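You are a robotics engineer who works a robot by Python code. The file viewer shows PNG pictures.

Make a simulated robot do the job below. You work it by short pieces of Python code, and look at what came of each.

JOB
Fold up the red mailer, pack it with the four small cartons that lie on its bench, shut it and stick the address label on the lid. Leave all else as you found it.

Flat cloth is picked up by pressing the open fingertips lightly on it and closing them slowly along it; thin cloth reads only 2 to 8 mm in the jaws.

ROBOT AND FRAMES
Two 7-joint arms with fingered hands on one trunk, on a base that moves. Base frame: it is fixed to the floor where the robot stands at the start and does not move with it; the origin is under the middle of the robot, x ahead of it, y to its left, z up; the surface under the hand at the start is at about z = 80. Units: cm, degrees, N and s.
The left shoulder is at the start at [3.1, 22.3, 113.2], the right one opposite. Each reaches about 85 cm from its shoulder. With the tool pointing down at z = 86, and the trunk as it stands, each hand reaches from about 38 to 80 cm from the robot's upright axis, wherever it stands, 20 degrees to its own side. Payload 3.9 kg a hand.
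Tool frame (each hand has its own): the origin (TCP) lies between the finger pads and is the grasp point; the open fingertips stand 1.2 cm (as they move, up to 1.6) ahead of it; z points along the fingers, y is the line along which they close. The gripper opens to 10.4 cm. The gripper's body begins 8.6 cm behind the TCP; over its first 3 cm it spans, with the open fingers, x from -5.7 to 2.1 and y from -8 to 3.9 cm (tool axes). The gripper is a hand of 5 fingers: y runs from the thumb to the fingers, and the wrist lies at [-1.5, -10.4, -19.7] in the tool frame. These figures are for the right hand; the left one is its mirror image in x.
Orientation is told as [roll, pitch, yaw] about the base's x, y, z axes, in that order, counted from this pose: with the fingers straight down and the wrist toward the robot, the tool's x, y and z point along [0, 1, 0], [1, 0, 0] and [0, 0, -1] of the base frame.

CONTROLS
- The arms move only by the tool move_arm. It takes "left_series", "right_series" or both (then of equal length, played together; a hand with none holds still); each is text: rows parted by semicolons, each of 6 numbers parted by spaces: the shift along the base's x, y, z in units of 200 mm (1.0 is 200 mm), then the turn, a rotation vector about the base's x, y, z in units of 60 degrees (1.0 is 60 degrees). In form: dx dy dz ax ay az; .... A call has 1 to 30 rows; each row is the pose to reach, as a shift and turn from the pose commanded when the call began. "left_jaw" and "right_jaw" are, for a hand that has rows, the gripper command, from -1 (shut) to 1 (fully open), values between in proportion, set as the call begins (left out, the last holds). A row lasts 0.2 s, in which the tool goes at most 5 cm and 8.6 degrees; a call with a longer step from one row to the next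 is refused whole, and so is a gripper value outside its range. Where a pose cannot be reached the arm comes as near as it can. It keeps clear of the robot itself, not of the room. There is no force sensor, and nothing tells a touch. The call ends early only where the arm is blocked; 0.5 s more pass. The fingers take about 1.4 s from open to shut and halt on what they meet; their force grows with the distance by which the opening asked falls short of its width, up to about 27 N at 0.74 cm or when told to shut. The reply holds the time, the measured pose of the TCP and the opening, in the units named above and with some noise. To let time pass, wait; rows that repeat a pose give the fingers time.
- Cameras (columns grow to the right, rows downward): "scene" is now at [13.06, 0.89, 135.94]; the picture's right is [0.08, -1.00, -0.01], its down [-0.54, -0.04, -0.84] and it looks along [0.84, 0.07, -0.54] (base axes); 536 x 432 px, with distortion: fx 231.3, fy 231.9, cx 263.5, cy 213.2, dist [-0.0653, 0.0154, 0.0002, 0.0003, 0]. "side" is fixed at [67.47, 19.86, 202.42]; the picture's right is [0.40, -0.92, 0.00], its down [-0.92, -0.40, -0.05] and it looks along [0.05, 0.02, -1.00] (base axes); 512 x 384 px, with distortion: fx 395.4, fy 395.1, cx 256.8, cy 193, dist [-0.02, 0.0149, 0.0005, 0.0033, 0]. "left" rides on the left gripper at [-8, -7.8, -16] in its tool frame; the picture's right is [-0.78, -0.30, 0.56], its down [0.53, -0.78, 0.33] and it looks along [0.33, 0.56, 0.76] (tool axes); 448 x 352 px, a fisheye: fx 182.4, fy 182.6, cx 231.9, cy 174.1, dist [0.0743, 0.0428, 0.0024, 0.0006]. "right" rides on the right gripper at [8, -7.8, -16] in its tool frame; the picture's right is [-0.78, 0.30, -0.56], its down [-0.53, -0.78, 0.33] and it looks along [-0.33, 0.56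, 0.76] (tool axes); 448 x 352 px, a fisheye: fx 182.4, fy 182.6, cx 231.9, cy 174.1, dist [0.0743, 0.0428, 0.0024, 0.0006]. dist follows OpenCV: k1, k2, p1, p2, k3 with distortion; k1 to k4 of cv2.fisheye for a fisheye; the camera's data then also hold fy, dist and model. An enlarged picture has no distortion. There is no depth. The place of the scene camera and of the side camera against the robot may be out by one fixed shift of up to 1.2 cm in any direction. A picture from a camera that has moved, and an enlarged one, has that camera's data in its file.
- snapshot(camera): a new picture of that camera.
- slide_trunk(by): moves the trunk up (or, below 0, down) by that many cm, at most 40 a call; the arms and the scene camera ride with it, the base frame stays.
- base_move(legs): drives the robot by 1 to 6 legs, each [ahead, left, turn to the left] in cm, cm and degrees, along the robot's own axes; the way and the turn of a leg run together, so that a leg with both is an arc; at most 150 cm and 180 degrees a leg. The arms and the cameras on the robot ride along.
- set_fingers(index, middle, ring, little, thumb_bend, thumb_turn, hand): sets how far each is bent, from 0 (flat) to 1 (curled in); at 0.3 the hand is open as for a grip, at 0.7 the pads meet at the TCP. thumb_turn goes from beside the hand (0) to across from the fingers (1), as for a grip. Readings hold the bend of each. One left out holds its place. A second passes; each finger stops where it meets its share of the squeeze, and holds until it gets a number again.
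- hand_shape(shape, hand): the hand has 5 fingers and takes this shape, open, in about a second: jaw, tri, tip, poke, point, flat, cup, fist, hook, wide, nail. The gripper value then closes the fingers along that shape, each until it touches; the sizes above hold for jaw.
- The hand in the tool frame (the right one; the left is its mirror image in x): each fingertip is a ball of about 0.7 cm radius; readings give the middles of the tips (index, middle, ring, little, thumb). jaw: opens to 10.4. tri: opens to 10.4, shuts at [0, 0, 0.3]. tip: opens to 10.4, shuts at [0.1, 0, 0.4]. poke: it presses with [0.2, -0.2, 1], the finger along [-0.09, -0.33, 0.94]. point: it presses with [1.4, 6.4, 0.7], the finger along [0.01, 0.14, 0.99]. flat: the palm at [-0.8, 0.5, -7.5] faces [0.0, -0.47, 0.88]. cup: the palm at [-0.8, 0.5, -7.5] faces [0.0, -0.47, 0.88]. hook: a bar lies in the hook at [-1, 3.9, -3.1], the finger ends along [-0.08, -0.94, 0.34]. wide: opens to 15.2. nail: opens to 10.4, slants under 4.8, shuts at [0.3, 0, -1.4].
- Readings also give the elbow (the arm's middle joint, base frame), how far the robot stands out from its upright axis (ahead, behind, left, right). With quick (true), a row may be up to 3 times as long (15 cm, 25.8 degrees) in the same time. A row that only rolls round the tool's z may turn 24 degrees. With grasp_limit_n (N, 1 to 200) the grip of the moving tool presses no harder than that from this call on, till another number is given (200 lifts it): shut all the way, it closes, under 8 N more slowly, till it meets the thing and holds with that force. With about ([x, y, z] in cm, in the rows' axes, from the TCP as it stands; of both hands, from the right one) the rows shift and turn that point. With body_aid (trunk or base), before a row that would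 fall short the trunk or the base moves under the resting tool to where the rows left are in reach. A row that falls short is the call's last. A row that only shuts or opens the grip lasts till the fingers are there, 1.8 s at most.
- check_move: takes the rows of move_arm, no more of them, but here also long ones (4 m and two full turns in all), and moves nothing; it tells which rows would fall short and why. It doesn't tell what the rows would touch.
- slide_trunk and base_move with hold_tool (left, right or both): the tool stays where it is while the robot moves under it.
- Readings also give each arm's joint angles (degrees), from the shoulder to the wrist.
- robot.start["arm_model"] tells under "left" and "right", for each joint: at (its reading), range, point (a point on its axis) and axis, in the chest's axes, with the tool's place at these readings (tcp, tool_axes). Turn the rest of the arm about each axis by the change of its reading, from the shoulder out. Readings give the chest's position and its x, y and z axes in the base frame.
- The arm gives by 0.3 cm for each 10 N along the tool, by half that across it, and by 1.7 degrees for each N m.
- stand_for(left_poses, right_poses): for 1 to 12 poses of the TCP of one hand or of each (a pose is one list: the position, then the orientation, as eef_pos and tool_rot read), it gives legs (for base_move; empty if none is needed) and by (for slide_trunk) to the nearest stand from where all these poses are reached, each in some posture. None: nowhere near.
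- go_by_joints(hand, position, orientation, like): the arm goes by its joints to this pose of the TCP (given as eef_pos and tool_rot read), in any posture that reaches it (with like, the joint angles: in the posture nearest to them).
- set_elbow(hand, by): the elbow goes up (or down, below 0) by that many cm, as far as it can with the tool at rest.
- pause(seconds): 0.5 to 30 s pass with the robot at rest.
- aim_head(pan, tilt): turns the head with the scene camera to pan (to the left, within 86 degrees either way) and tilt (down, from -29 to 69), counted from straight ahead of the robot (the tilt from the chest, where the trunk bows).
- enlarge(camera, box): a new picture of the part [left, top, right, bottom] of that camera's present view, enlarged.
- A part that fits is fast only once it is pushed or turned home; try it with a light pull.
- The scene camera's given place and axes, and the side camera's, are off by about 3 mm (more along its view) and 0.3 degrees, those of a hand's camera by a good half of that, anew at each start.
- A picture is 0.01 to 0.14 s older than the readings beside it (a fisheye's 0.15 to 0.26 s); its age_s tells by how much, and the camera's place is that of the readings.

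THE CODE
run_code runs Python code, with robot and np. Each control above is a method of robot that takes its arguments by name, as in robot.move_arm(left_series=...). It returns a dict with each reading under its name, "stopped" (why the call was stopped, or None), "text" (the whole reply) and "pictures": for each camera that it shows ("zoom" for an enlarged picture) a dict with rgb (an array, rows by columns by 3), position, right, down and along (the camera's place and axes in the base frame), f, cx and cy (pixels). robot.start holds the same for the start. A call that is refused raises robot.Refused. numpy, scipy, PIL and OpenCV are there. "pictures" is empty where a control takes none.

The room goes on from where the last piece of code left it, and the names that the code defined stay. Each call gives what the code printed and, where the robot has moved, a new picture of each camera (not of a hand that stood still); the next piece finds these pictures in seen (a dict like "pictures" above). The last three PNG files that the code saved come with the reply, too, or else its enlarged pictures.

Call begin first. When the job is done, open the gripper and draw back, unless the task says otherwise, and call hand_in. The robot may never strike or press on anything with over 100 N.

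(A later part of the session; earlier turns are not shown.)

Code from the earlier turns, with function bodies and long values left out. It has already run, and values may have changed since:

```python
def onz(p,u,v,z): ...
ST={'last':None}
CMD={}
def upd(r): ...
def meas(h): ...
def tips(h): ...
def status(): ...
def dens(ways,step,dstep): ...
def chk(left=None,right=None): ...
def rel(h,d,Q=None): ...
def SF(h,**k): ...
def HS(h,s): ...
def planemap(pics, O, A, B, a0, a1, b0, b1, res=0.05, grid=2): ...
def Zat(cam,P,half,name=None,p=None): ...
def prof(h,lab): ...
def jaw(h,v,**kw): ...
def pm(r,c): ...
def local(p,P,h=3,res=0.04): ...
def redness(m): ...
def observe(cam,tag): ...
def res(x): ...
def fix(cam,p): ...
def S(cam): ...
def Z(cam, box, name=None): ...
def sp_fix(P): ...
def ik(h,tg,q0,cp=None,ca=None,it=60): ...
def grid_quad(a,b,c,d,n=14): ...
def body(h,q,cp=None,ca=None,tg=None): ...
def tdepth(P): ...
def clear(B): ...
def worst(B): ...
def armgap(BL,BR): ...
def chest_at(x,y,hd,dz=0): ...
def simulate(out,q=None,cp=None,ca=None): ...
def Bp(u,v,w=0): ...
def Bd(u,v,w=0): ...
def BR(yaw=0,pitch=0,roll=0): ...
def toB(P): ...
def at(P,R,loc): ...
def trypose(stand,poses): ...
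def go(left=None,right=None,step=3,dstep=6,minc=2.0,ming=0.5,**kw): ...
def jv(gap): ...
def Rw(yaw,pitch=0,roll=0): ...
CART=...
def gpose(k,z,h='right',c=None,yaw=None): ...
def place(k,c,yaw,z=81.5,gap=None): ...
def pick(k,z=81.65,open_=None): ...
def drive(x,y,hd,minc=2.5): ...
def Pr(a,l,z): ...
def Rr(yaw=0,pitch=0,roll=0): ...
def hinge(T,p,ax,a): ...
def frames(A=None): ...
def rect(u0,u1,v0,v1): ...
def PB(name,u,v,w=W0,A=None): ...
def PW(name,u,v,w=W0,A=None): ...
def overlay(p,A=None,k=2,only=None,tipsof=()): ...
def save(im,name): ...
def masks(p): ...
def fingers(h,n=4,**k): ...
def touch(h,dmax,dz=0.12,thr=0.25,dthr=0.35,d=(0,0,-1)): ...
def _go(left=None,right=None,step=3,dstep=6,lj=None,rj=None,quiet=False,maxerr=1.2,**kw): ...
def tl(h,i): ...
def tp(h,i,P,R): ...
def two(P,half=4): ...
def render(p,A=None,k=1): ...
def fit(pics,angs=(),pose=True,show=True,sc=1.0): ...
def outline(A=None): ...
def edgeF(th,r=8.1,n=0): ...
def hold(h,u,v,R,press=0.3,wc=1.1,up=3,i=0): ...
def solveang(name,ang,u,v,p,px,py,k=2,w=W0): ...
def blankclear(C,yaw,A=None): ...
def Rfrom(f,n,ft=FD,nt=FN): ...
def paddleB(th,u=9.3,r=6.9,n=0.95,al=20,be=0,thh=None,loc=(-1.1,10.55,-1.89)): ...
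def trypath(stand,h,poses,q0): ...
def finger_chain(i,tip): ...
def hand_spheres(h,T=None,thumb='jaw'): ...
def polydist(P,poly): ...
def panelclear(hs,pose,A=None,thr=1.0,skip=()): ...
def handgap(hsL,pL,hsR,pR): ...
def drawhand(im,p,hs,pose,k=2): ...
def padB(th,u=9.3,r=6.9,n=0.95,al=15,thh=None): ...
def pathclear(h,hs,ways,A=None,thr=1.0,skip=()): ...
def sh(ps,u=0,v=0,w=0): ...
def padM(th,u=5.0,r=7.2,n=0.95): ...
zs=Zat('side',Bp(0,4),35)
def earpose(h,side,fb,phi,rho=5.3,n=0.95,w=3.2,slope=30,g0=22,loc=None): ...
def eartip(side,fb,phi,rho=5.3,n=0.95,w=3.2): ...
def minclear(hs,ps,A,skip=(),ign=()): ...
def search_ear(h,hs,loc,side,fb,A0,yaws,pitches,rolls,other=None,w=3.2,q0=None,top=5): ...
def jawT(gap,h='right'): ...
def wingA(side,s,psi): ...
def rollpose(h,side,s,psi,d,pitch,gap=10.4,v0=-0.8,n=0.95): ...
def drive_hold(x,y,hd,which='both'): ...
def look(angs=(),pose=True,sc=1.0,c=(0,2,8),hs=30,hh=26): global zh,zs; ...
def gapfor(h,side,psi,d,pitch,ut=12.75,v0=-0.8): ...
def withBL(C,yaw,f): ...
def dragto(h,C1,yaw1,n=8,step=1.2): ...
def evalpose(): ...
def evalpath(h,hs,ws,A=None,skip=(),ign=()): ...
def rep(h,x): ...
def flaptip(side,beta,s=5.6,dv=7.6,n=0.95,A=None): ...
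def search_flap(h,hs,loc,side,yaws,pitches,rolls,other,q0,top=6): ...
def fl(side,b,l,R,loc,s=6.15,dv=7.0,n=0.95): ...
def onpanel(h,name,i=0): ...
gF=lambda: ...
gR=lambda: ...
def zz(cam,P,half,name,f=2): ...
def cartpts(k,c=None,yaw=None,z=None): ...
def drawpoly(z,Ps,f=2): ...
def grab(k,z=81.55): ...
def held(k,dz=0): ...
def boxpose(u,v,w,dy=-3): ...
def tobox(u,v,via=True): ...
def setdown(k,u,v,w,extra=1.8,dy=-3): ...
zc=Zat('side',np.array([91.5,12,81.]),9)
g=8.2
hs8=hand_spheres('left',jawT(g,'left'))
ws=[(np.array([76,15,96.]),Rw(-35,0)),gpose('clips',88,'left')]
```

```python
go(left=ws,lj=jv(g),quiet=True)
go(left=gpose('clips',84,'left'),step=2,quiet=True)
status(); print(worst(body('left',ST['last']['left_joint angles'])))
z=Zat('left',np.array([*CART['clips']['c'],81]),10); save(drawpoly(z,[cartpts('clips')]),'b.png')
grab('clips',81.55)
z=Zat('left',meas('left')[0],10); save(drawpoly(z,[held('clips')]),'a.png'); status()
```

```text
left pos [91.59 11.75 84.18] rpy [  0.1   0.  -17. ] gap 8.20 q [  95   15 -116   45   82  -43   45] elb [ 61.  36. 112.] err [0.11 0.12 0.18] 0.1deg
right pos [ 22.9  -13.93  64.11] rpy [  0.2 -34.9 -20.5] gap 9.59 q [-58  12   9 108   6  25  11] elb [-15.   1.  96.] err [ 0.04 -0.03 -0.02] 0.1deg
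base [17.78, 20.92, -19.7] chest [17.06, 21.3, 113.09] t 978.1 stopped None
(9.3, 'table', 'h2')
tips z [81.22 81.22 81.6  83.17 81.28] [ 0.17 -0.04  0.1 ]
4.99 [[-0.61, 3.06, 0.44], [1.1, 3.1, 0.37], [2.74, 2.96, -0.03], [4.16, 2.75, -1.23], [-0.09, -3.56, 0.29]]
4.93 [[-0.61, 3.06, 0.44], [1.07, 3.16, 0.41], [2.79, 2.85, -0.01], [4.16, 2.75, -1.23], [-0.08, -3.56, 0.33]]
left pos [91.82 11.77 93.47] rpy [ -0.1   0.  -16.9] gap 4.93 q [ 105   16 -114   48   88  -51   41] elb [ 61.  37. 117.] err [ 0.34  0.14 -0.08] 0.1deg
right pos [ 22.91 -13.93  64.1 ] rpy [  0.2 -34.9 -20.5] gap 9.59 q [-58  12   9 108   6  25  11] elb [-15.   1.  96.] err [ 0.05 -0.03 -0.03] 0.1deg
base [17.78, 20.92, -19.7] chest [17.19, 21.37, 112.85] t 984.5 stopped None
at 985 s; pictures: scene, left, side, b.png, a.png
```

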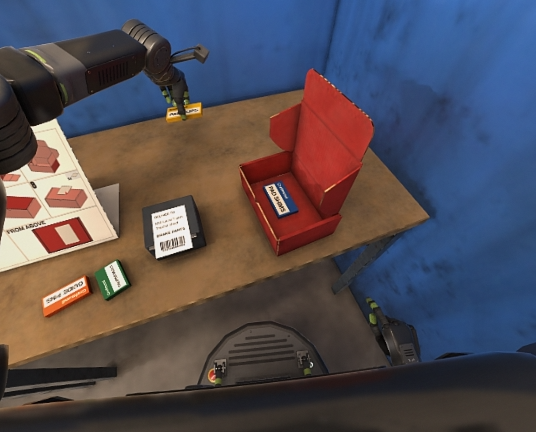

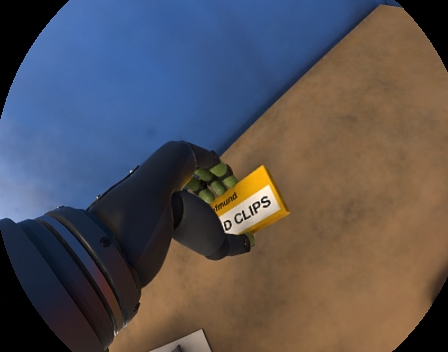

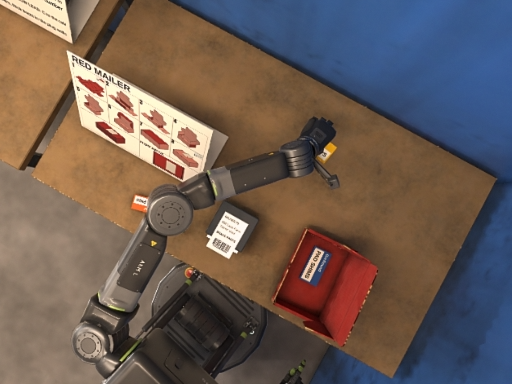

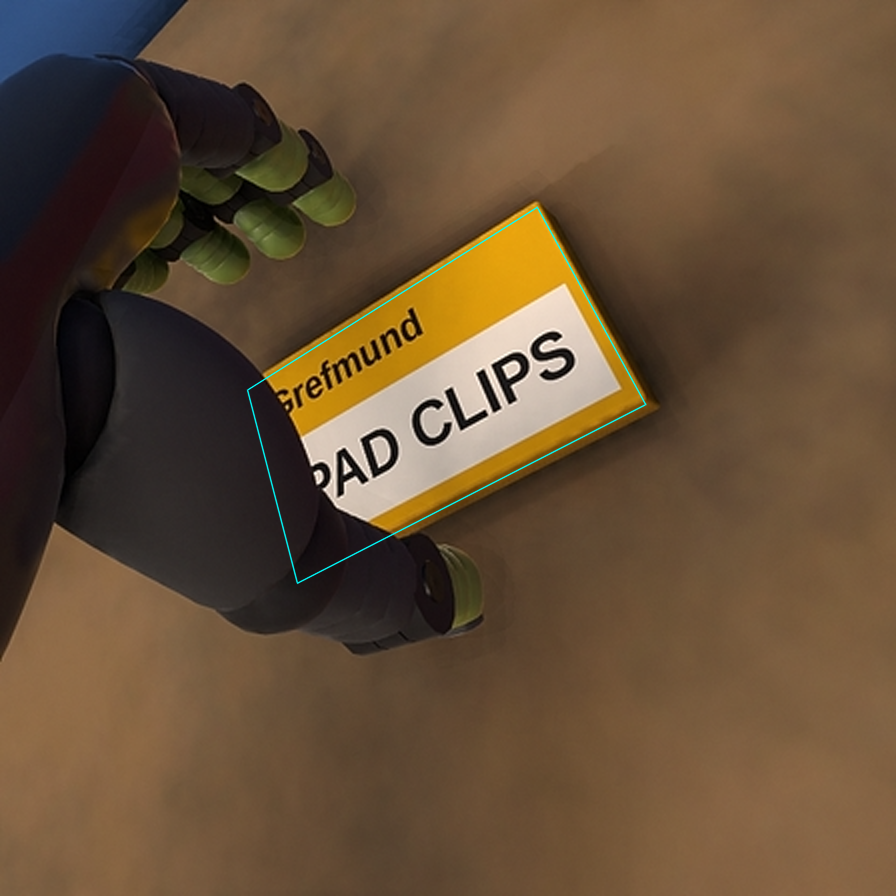

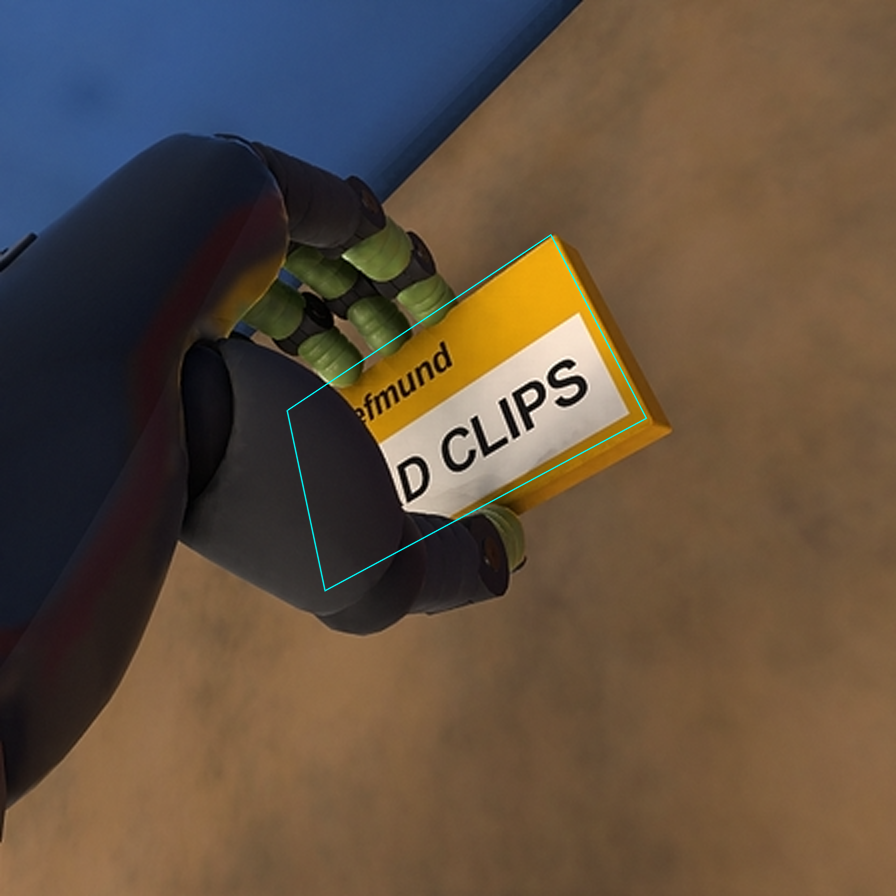

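```python
go(left=(np.array([88,10,96.]),Rw(-30,0)),quiet=True)
drive(6.3,22,-14)
look([],c=(0,2,10))
tobox(-2.9,0,via=False)
print(ST['last']['left_finger_gap'])
setdown('clips',-2.9,0,2.0+1.35+0.15)
go(left=(np.array([60,14,98.]),Rw(-62,0)),quiet=True); status()
look(['lid'],c=(0,2,10))
```

```text
drive end [(14.2, 'card', 'h1'), (23.5, 'wall', 'h2')]
left pos [77.39 18.17 95.94] rpy [  0.1   0.1 -24.5] gap 4.92 q [ 107   21 -110   59   90  -50   32] elb [ 47.  45. 119.] err [0. 0. 0.] 0.0deg
right pos [ 14.83 -12.19  64.1 ] rpy [  0.2 -35.  -14.9] gap 9.59 q [-58  12   9 109   6  25  11] elb [-24.  -1.  96.] err [0. 0. 0.] 0.0deg
base [6.59, 22.3, -14.5] chest [5.84, 22.21, 112.89] t 987.2 stopped None
fit [57.26 -2.97] yaw -91.75 {} cost 5964->5932
((1.4, 'B', 'middle1'), (7.2, 'table', 'h2'), 0, (37.3, 'up1', 'up1'), array([ 85,  -2, -95,  43, 113, -51, -46]))
left pos [59.88 -3.65 92.29] rpy [  0.1  -0.2 -94.6] gap 4.93 q [ 95  -1 -92  47 114 -58 -39] elb [ 46.  32. 112.] err [ 0.05 -0.32  0.29] 0.3deg
right pos [ 14.82 -12.21  64.08] rpy [  0.3 -34.9 -14.9] gap 9.59 q [-58  12   9 108   6  25  11] elb [-24.  -1.  96.] err [-0.01 -0.02 -0.02] 0.1deg
base [6.58, 22.3, -14.5] chest [5.81, 22.25, 112.93] t 991.1 stopped None
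(17.5, 'table', 'h2')
4.93
err [ 0.22 -0.03  0.12] [3.17 3.32 3.64 4.87 3.37]
7.3 [ 4.73  4.84  4.99  5.08 -3.95]
left pos [60.3  14.04 97.88] rpy [ -0.1   0.2 -61.9] gap 7.30 q [ 111   33 -106   94   95  -47   14] elb [ 46.  52. 121.] err [ 0.3   0.04 -0.12] 0.2deg
right pos [ 14.85 -12.19  64.08] rpy [  0.2 -34.9 -14.8] gap 9.59 q [-57  12   9 107   5  25  10] elb [-24.  -1.  96.] err [ 0.02  0.   -0.02] 0.1deg
base [6.58, 22.3, -14.5] chest [5.57, 22.38, 113.48] t 1000.1 stopped None
fit [57.29 -2.96] yaw -91.71 {'lid': 4.3} cost 8030->7953
at 1000 s; pictures: scene, right, left, side, a.png, b.png
```

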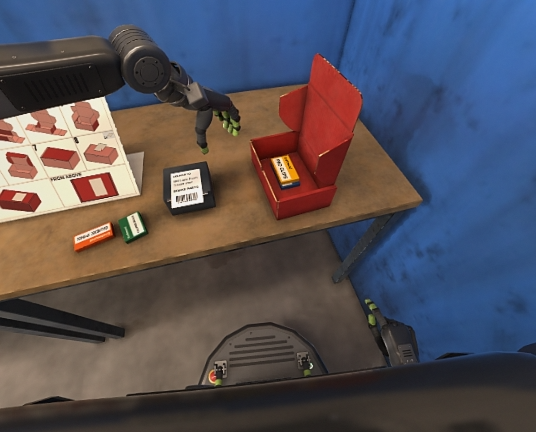

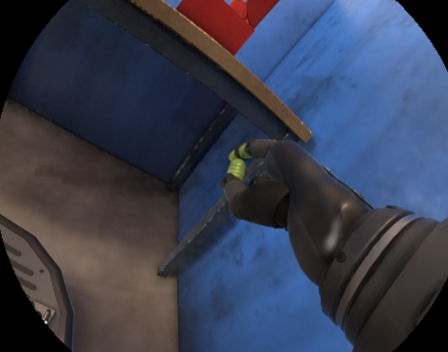

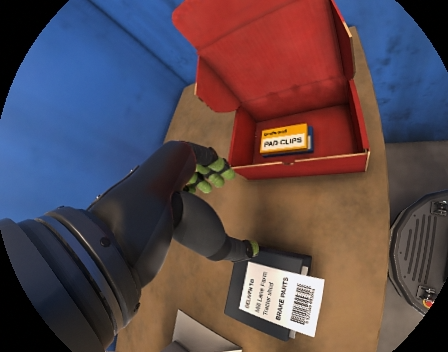

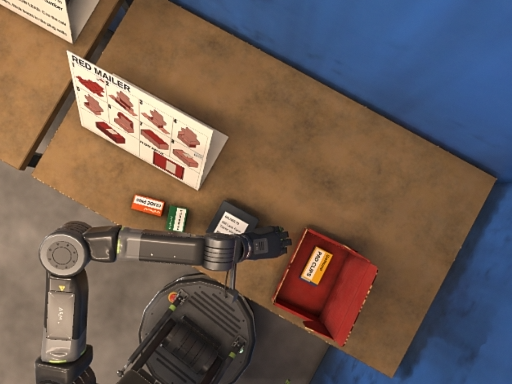

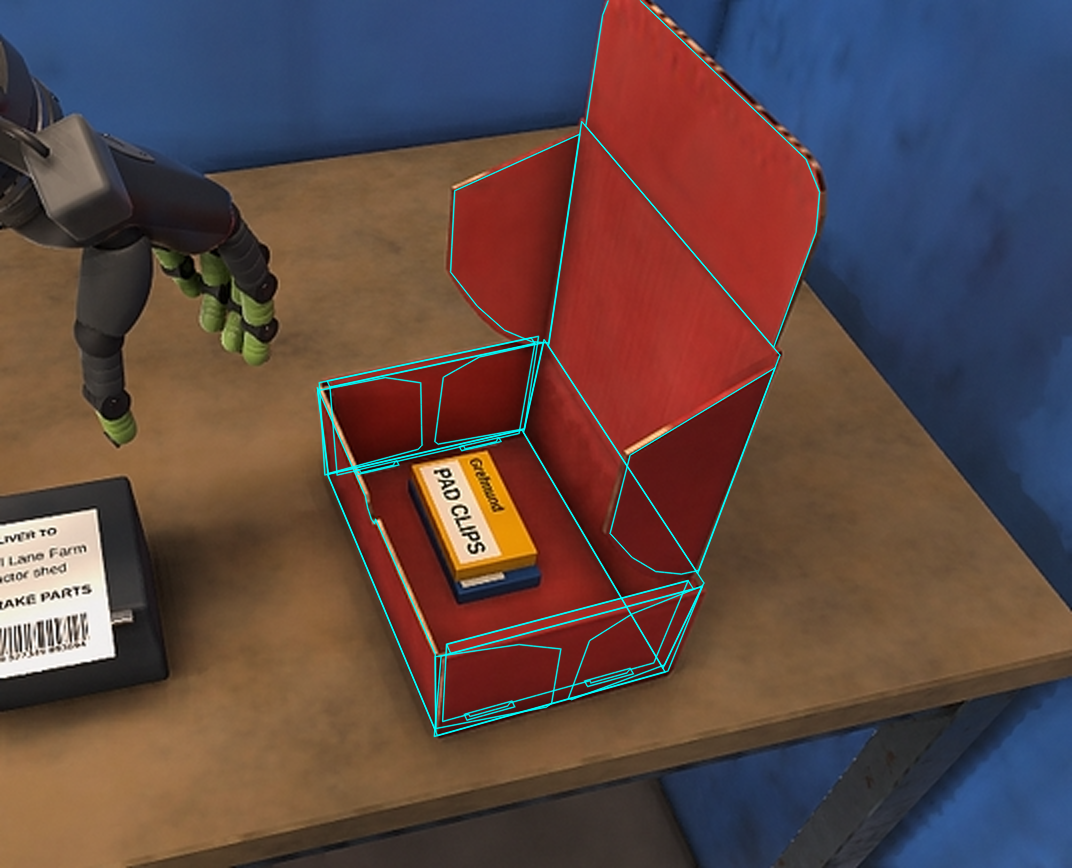

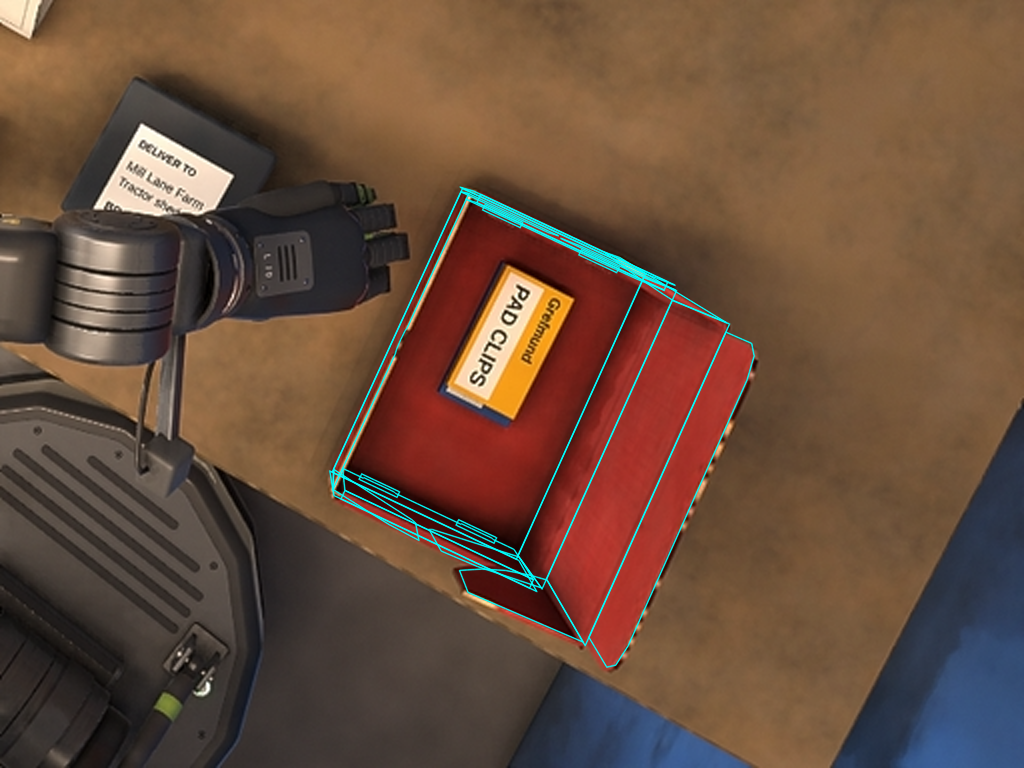

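```python
upd(robot.set_elbow(hand='left',by=-22)); status(); print(worst(body('left',ST['last']['left_joint angles'])))
CMD['left']=meas('left')
g=7.0; hs8=hand_spheres('left',jawT(g,'left'))
ws=[(np.array([56,38,95.]),Rw(-20,-2)),gpose('pins',88,'left')]
print(evalpath('left',hs8,ws+[gpose('pins',81.6,'left')],ign=('TABLE',)))
go(left=ws,lj=jv(g),quiet=True)
go(left=gpose('pins',84,'left'),step=2,quiet=True)
status()
z=Zat('left',np.array([*CART['pins']['c'],81]),10); save(drawpoly(z,[cartpts('pins')]),'b.png')
grab('pins',81.6)
z=Zat('left',meas('left')[0],10); save(drawpoly(z,[held('pins')]),'a.png'); status()
```

```text
left pos [60.25 13.99 97.91] rpy [ -0.2  -0.1 -62.1] gap 7.30 q [ 64  18 -36  94  55 -93   1] elb [45. 45. 99.] err [ 0.25 -0.01 -0.09] 0.2deg
right pos [ 14.82 -12.21  64.09] rpy [  0.2 -34.9 -14.9] gap 9.59 q [-57  12   9 107   5  25  10] elb [-24.  -1.  96.] err [-0.01 -0.02 -0.01] 0.1deg
base [6.58, 22.3, -14.5] chest [5.54, 22.35, 113.5] t 1002.1 stopped None
(11.7, 'table', 'elbow')
((3, '', ''), (6.8, 'table', 'h2'), 0, (40.6, 'up1', 'up1'), array([  1,  52,   3, 122,  29, -82,  45]))
left pos [56.37 51.03 84.1 ] rpy [ 0.1 -0.1  9. ] gap 7.10 q [  3  52   4 124  31 -87  44] elb [23. 68. 93.] err [-0.16 -0.02  0.1 ] 0.2deg
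right pos [ 14.8  -12.14  64.12] rpy [  0.1 -35.  -15. ] gap 9.59 q [-57  12   9 107   5  25  10] elb [-24.  -1.  96.] err [-0.03  0.05  0.02] 0.2deg
base [6.58, 22.3, -14.5] chest [5.48, 22.48, 113.6] t 1006.8 stopped None
tips z [81.34 81.33 81.76 83.   81.5 ] [-0.28 -0.02  0.12]
4.05 [[-0.62, 2.62, 0.39], [1.12, 2.59, 0.41], [2.78, 2.43, -0.02], [4.33, 4.27, -1.35], [-0.06, -3.03, 0.36]]
4.03 [[-0.62, 2.62, 0.39], [1.12, 2.59, 0.41], [2.7, 2.39, -0.05], [4.33, 4.27, -1.35], [-0.01, -2.94, 0.27]]
left pos [56.36 51.21 93.82] rpy [ 0.1 -0.2  9. ] gap 4.03 q [  18   57    6  127   43 -101   44] elb [28. 69. 97.] err [-0.17  0.16  0.22] 0.2deg
right pos [ 14.81 -12.14  64.11] rpy [  0.1 -35.  -15. ] gap 9.59 q [-57  12   9 107   5  25  10] elb [-24.  -1.  96.] err [-0.02  0.05  0.01] 0.2deg
base [6.58, 22.3, -14.5] chest [5.49, 22.48, 113.61] t 1012.9 stopped None
at 1013 s; pictures: scene, left, side, b.png, a.png
```

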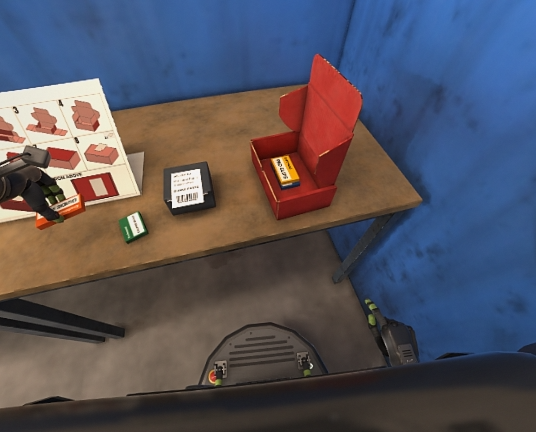

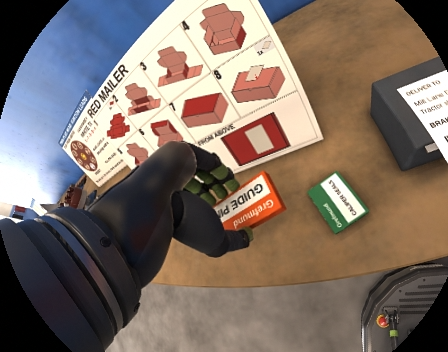

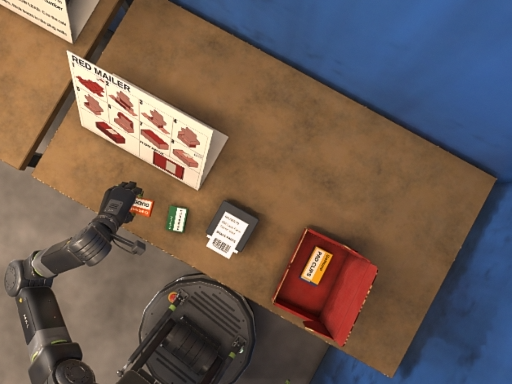

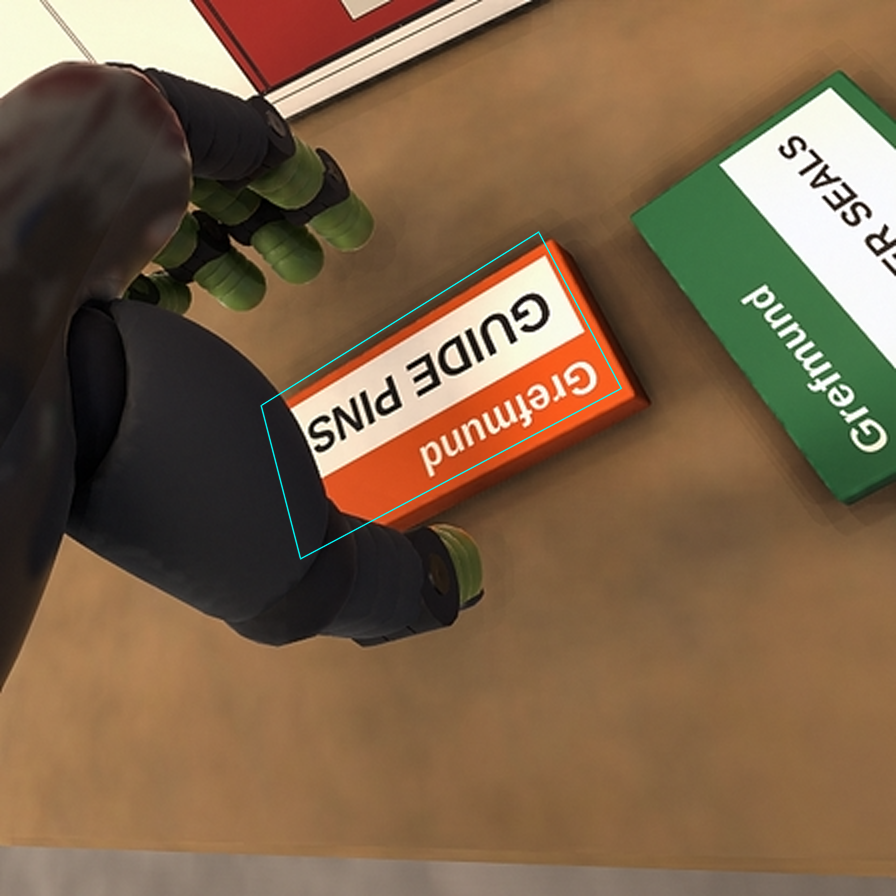

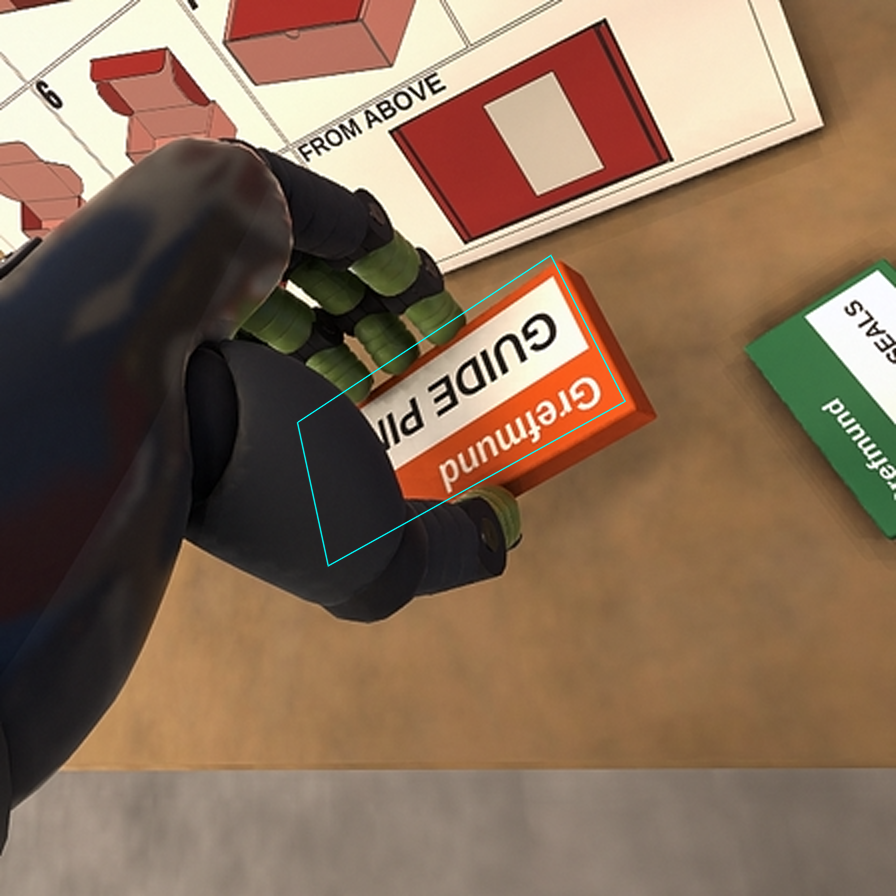

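```python
tobox(-2.9,0.1)
print(ST['last']['left_finger_gap'])
setdown('pins',-2.9,0.1,5.15)
go(left=(np.array([60,14,98.]),Rw(-62,0)),quiet=True); status()
look(['lid'],c=(0,2,10))
```

```text
((1.7, 'B', 'middle1'), (7.2, 'table', 'h2'), 0, (35.9, 'up1', 'up1'), array([ 68, -10, -46,  39,  64, -70, -49]))
left pos [60.19 -3.54 92.07] rpy [  0.   -0.1 -94.6] gap 3.95 q [ 79  -6 -54  45  75 -74 -40] elb [ 45.  30. 106.] err [ 0.32 -0.12  0.07] 0.2deg
right pos [ 14.84 -12.22  64.07] rpy [  0.3 -34.9 -15. ] gap 9.59 q [-57  12   9 107   5  25  10] elb [-24.  -1.  96.] err [ 0.01 -0.03 -0.03] 0.1deg
base [6.58, 22.3, -14.5] chest [5.65, 22.32, 113.53] t 1018.7 stopped None
(13.1, 'disp', 'elbow')
3.95
err [-0.03  0.06  0.13] [4.88 4.87 5.34 6.64 5.02]
6.19 [ 4.12  4.12  4.3   4.6  -3.56]
left pos [59.98 14.12 98.1 ] rpy [  0.1  -0.2 -62.1] gap 6.19 q [ 95  35 -84  95  83 -61  14] elb [ 46.  52. 114.] err [-0.02  0.12  0.1 ] 0.2deg
right pos [ 14.83 -12.19  64.09] rpy [  0.3 -34.9 -15. ] gap 9.59 q [-57  12   9 107   5  25  10] elb [-24.  -1.  96.] err [ 0.    0.   -0.01] 0.1deg
base [6.58, 22.3, -14.5] chest [5.58, 22.39, 113.54] t 1027.7 stopped None
fit [57.28 -2.93] yaw -91.94 {'lid': 4.2} cost 8120->8041
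at 1028 s; pictures: scene, left, side, a.png, b.png
```

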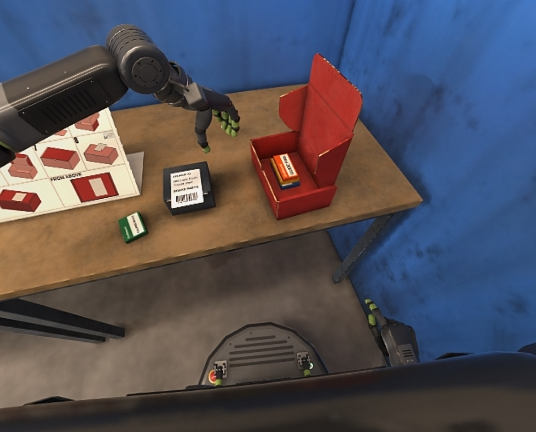

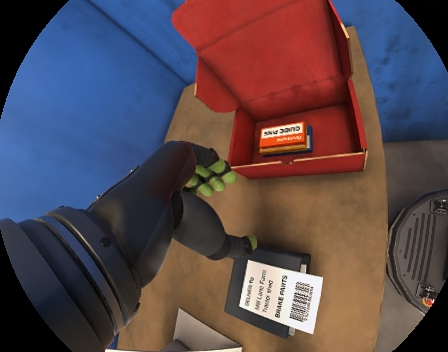

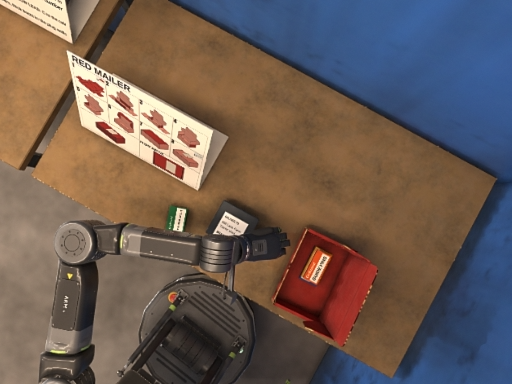

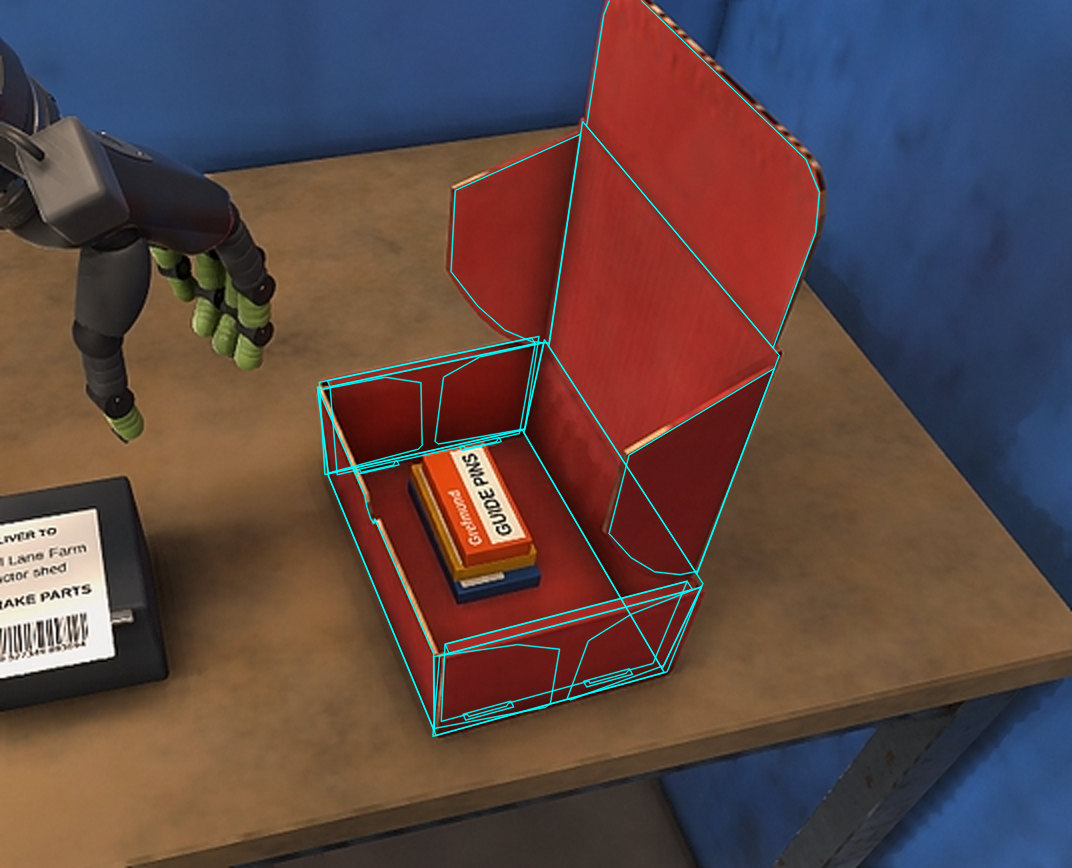

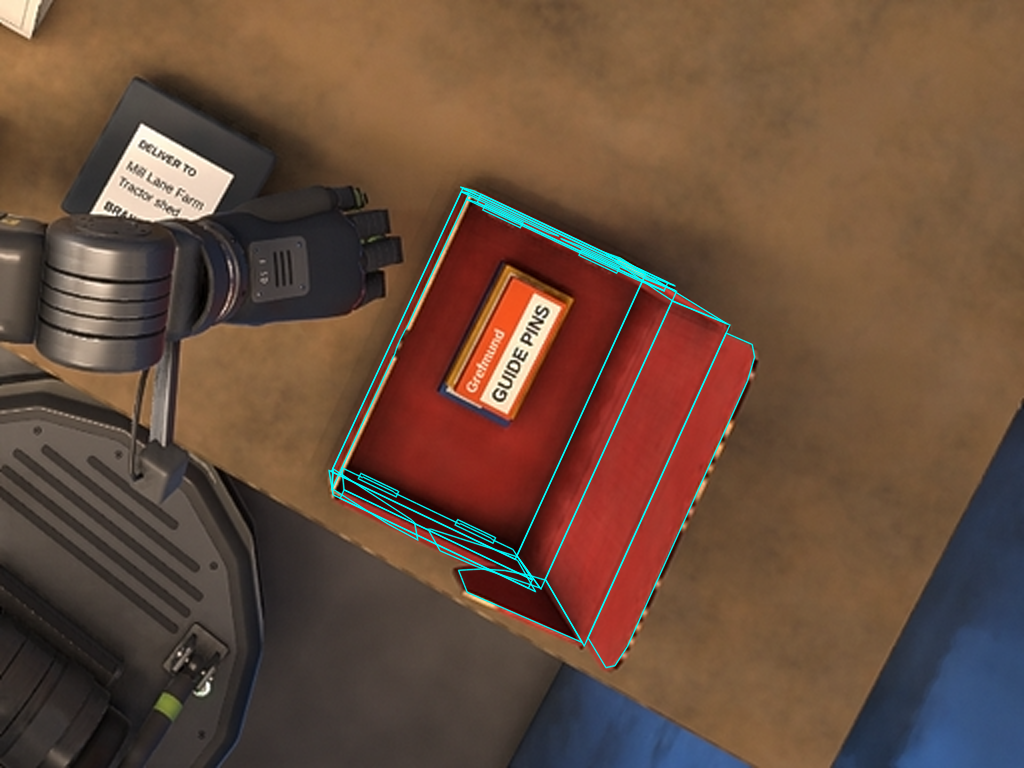

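```python
for (x,y),w in [((439,393),0.3),((508,426),1.6),((515,419),3.1),((507,262),3.1),((574,297),3.1)]:
    print(toB(onz(zs,(x+0.5)/2-0.5,(y+0.5)/2-0.5,80+w)))
upd(robot.set_elbow(hand='left',by=-14)); CMD['left']=meas('left')
g=9.9; hs8=hand_spheres('left',jawT(g,'left'))
ws=[(np.array([57,32,96.]),Rw(-25,-2)),gpose('seals',91,'left')]
print(evalpath('left',hs8,ws+[gpose('seals',81.6,'left')],ign=('TABLE',)))
go(left=ws,lj=jv(g),quiet=True)
go(left=gpose('seals',84.3,'left'),step=2,quiet=True)
status()
z=Zat('left',np.array([*CART['seals']['c'],81]),10); save(drawpoly(z,[cartpts('seals')]),'b.png')
grab('seals',81.55)
z=Zat('left',meas('left')[0],10); save(drawpoly(z,[held('seals')]),'a.png'); status()
```

```text
[ 3.   -2.75  0.3 ]
[2.88 2.73 1.6 ]
[2.04 2.67 3.1 ]
[-8.17 -2.7   3.1 ]
[-7.95  2.87  3.1 ]
((3, '', ''), (6.8, 'table', 'h2'), 0, (41.1, 'up1', 'up1'), array([ 26,  52, -31, 124,  22, -94,  69]))
left pos [55.91 40.79 84.21] rpy [ 0.   0.4 13.7] gap 9.55 q [ 29  52 -30 126  25 -98  68] elb [31. 65. 95.] err [-0.31 -0.3  -0.09] 0.4deg
right pos [ 14.81 -12.15  64.12] rpy [  0.2 -35.  -14.9] gap 9.59 q [-57  12   9 107   5  25  10] elb [-24.  -1.  96.] err [-0.02  0.04  0.02] 0.0deg
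base [6.58, 22.3, -14.5] chest [5.58, 22.45, 113.45] t 1034.2 stopped None
tips z [81.03 80.94 81.31 83.16 81.24] [-0.12 -0.21 -0.16]
6.92 [[-0.6, 4.19, 0.44], [1.12, 4.16, 0.43], [2.67, 4.2, -0.01], [4.32, 3.94, -1.17], [-0.11, -4.31, 0.29]]
6.92 [[-0.6, 4.19, 0.44], [1.12, 4.16, 0.43], [2.72, 4.22, 0.02], [4.32, 3.94, -1.17], [0.03, -4.32, 0.3]]
left pos [55.76 41.23 93.64] rpy [ 0.2  0.3 13.8] gap 6.92 q [  44   54  -29  130   38 -110   68] elb [35. 65. 99.] err [-0.46  0.14  0.09] 0.4deg
right pos [ 14.82 -12.15  64.1 ] rpy [  0.2 -35.  -14.9] gap 9.59 q [-57  12   9 107   5  25  10] elb [-24.  -1.  96.] err [-0.01  0.04  0.  ] 0.0deg
base [6.58, 22.3, -14.5] chest [5.59, 22.44, 113.44] t 1040.2 stopped None
at 1040 s; pictures: scene, left, side, b.png, a.png
```

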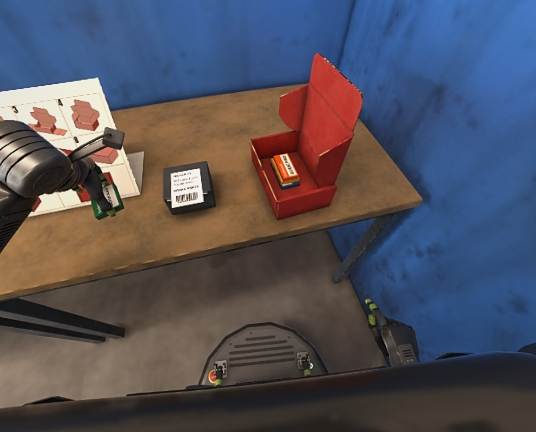

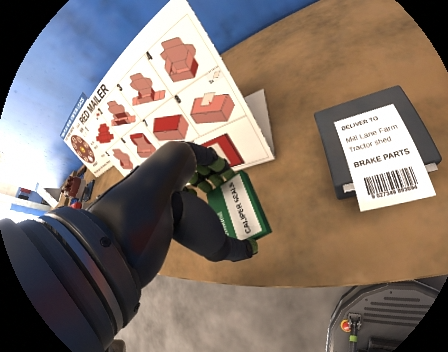

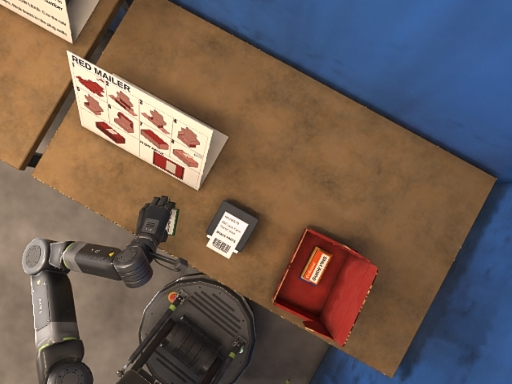

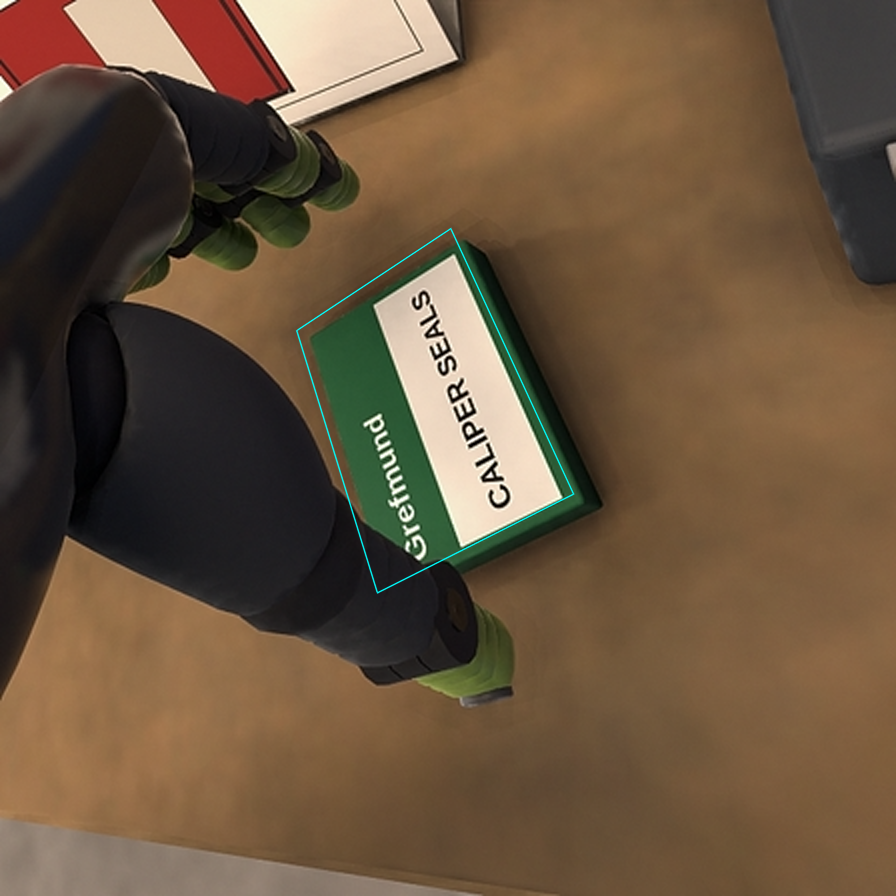

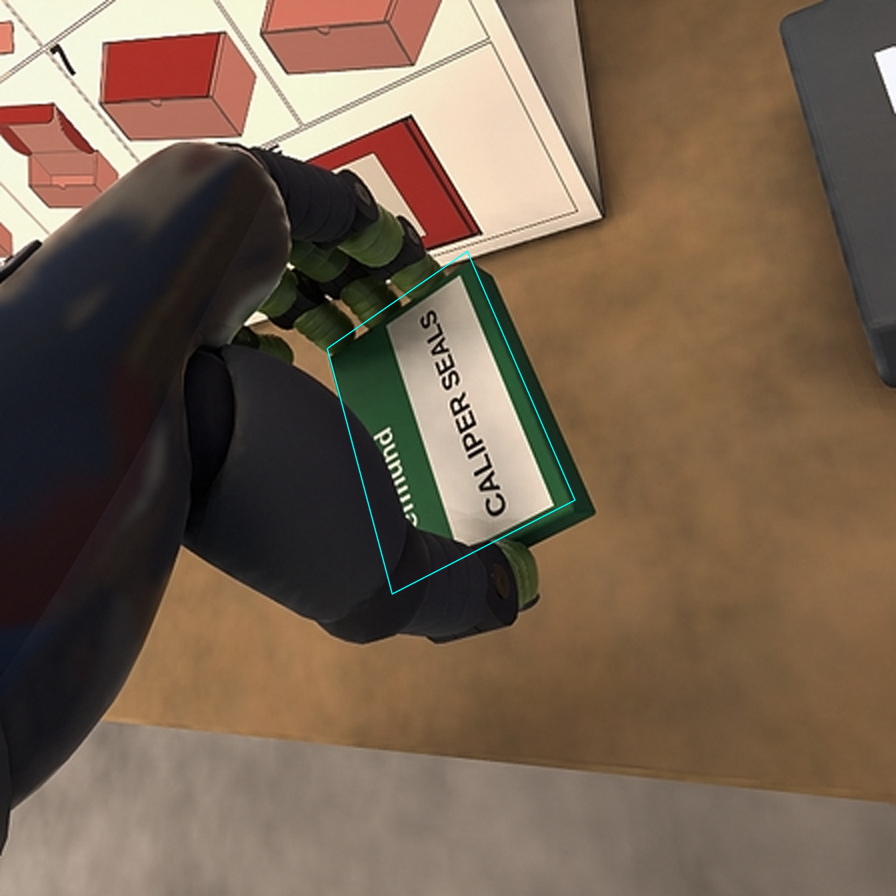

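```python
hs=hand_spheres('left')
ws=[(np.array([57,16,96.]),Rw(-68,0)),boxpose(6.0,-2,14.5,0),boxpose(6.4,-0.1,12,0)]
print(evalpath('left',hs,ws+[boxpose(6.4,-0.1,2.1,0)],ign=('TABLE','base')))
go(left=ws,quiet=True)
if ST['last']['left_elbow'][2]<106: upd(robot.set_elbow(hand='left',by=107-ST['last']['left_elbow'][2]))
print(evalpath('left',hs,[boxpose(6.4,-0.1,2.1,0)],ign=('TABLE','base')))
go(left=boxpose(6.4,-0.1,7.5,0),step=2,quiet=True); status(); print(toB(meas('left')[0]))
look([],c=(0,2,10),hs=20,hh=20)
zz('left',Bp(5,0,3),9,'c.png')
```

```text
((1.2, 'B', 'middle1'), (6.5, 'disp', 'fa0'), 0, (37.3, 'up1', 'up1'), array([ 60,   1, -59,  73,  61, -70, -21]))
((1.2, 'B', 'middle1'), (7.3, 'table', 'h2'), 0, (38.5, 'up1', 'up1'), array([ 75,   7, -82,  74,  79, -54, -15]))
left pos [50.43 -3.19 87.46] rpy [  0.1   0.5 -91.6] gap 6.89 q [ 80   7 -80  77  81 -58 -10] elb [ 47.  37. 105.] err [-0.15 -0.28 -0.04] 0.6deg
right pos [ 14.85 -12.22  64.09] rpy [  0.1 -34.9 -15.1] gap 9.59 q [-57  12   9 107   5  25  10] elb [-24.  -0.  96.] err [ 0.02 -0.03 -0.01] 0.3deg
base [6.58, 22.3, -14.5] chest [5.53, 22.23, 113.49] t 1047.8 stopped None
[6.84 0.49 7.46]
fit [57.23 -2.96] yaw -91.93 {} cost 19866->19630
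at 1048 s; pictures: scene, left, side, a.png, b.png, c.png
```

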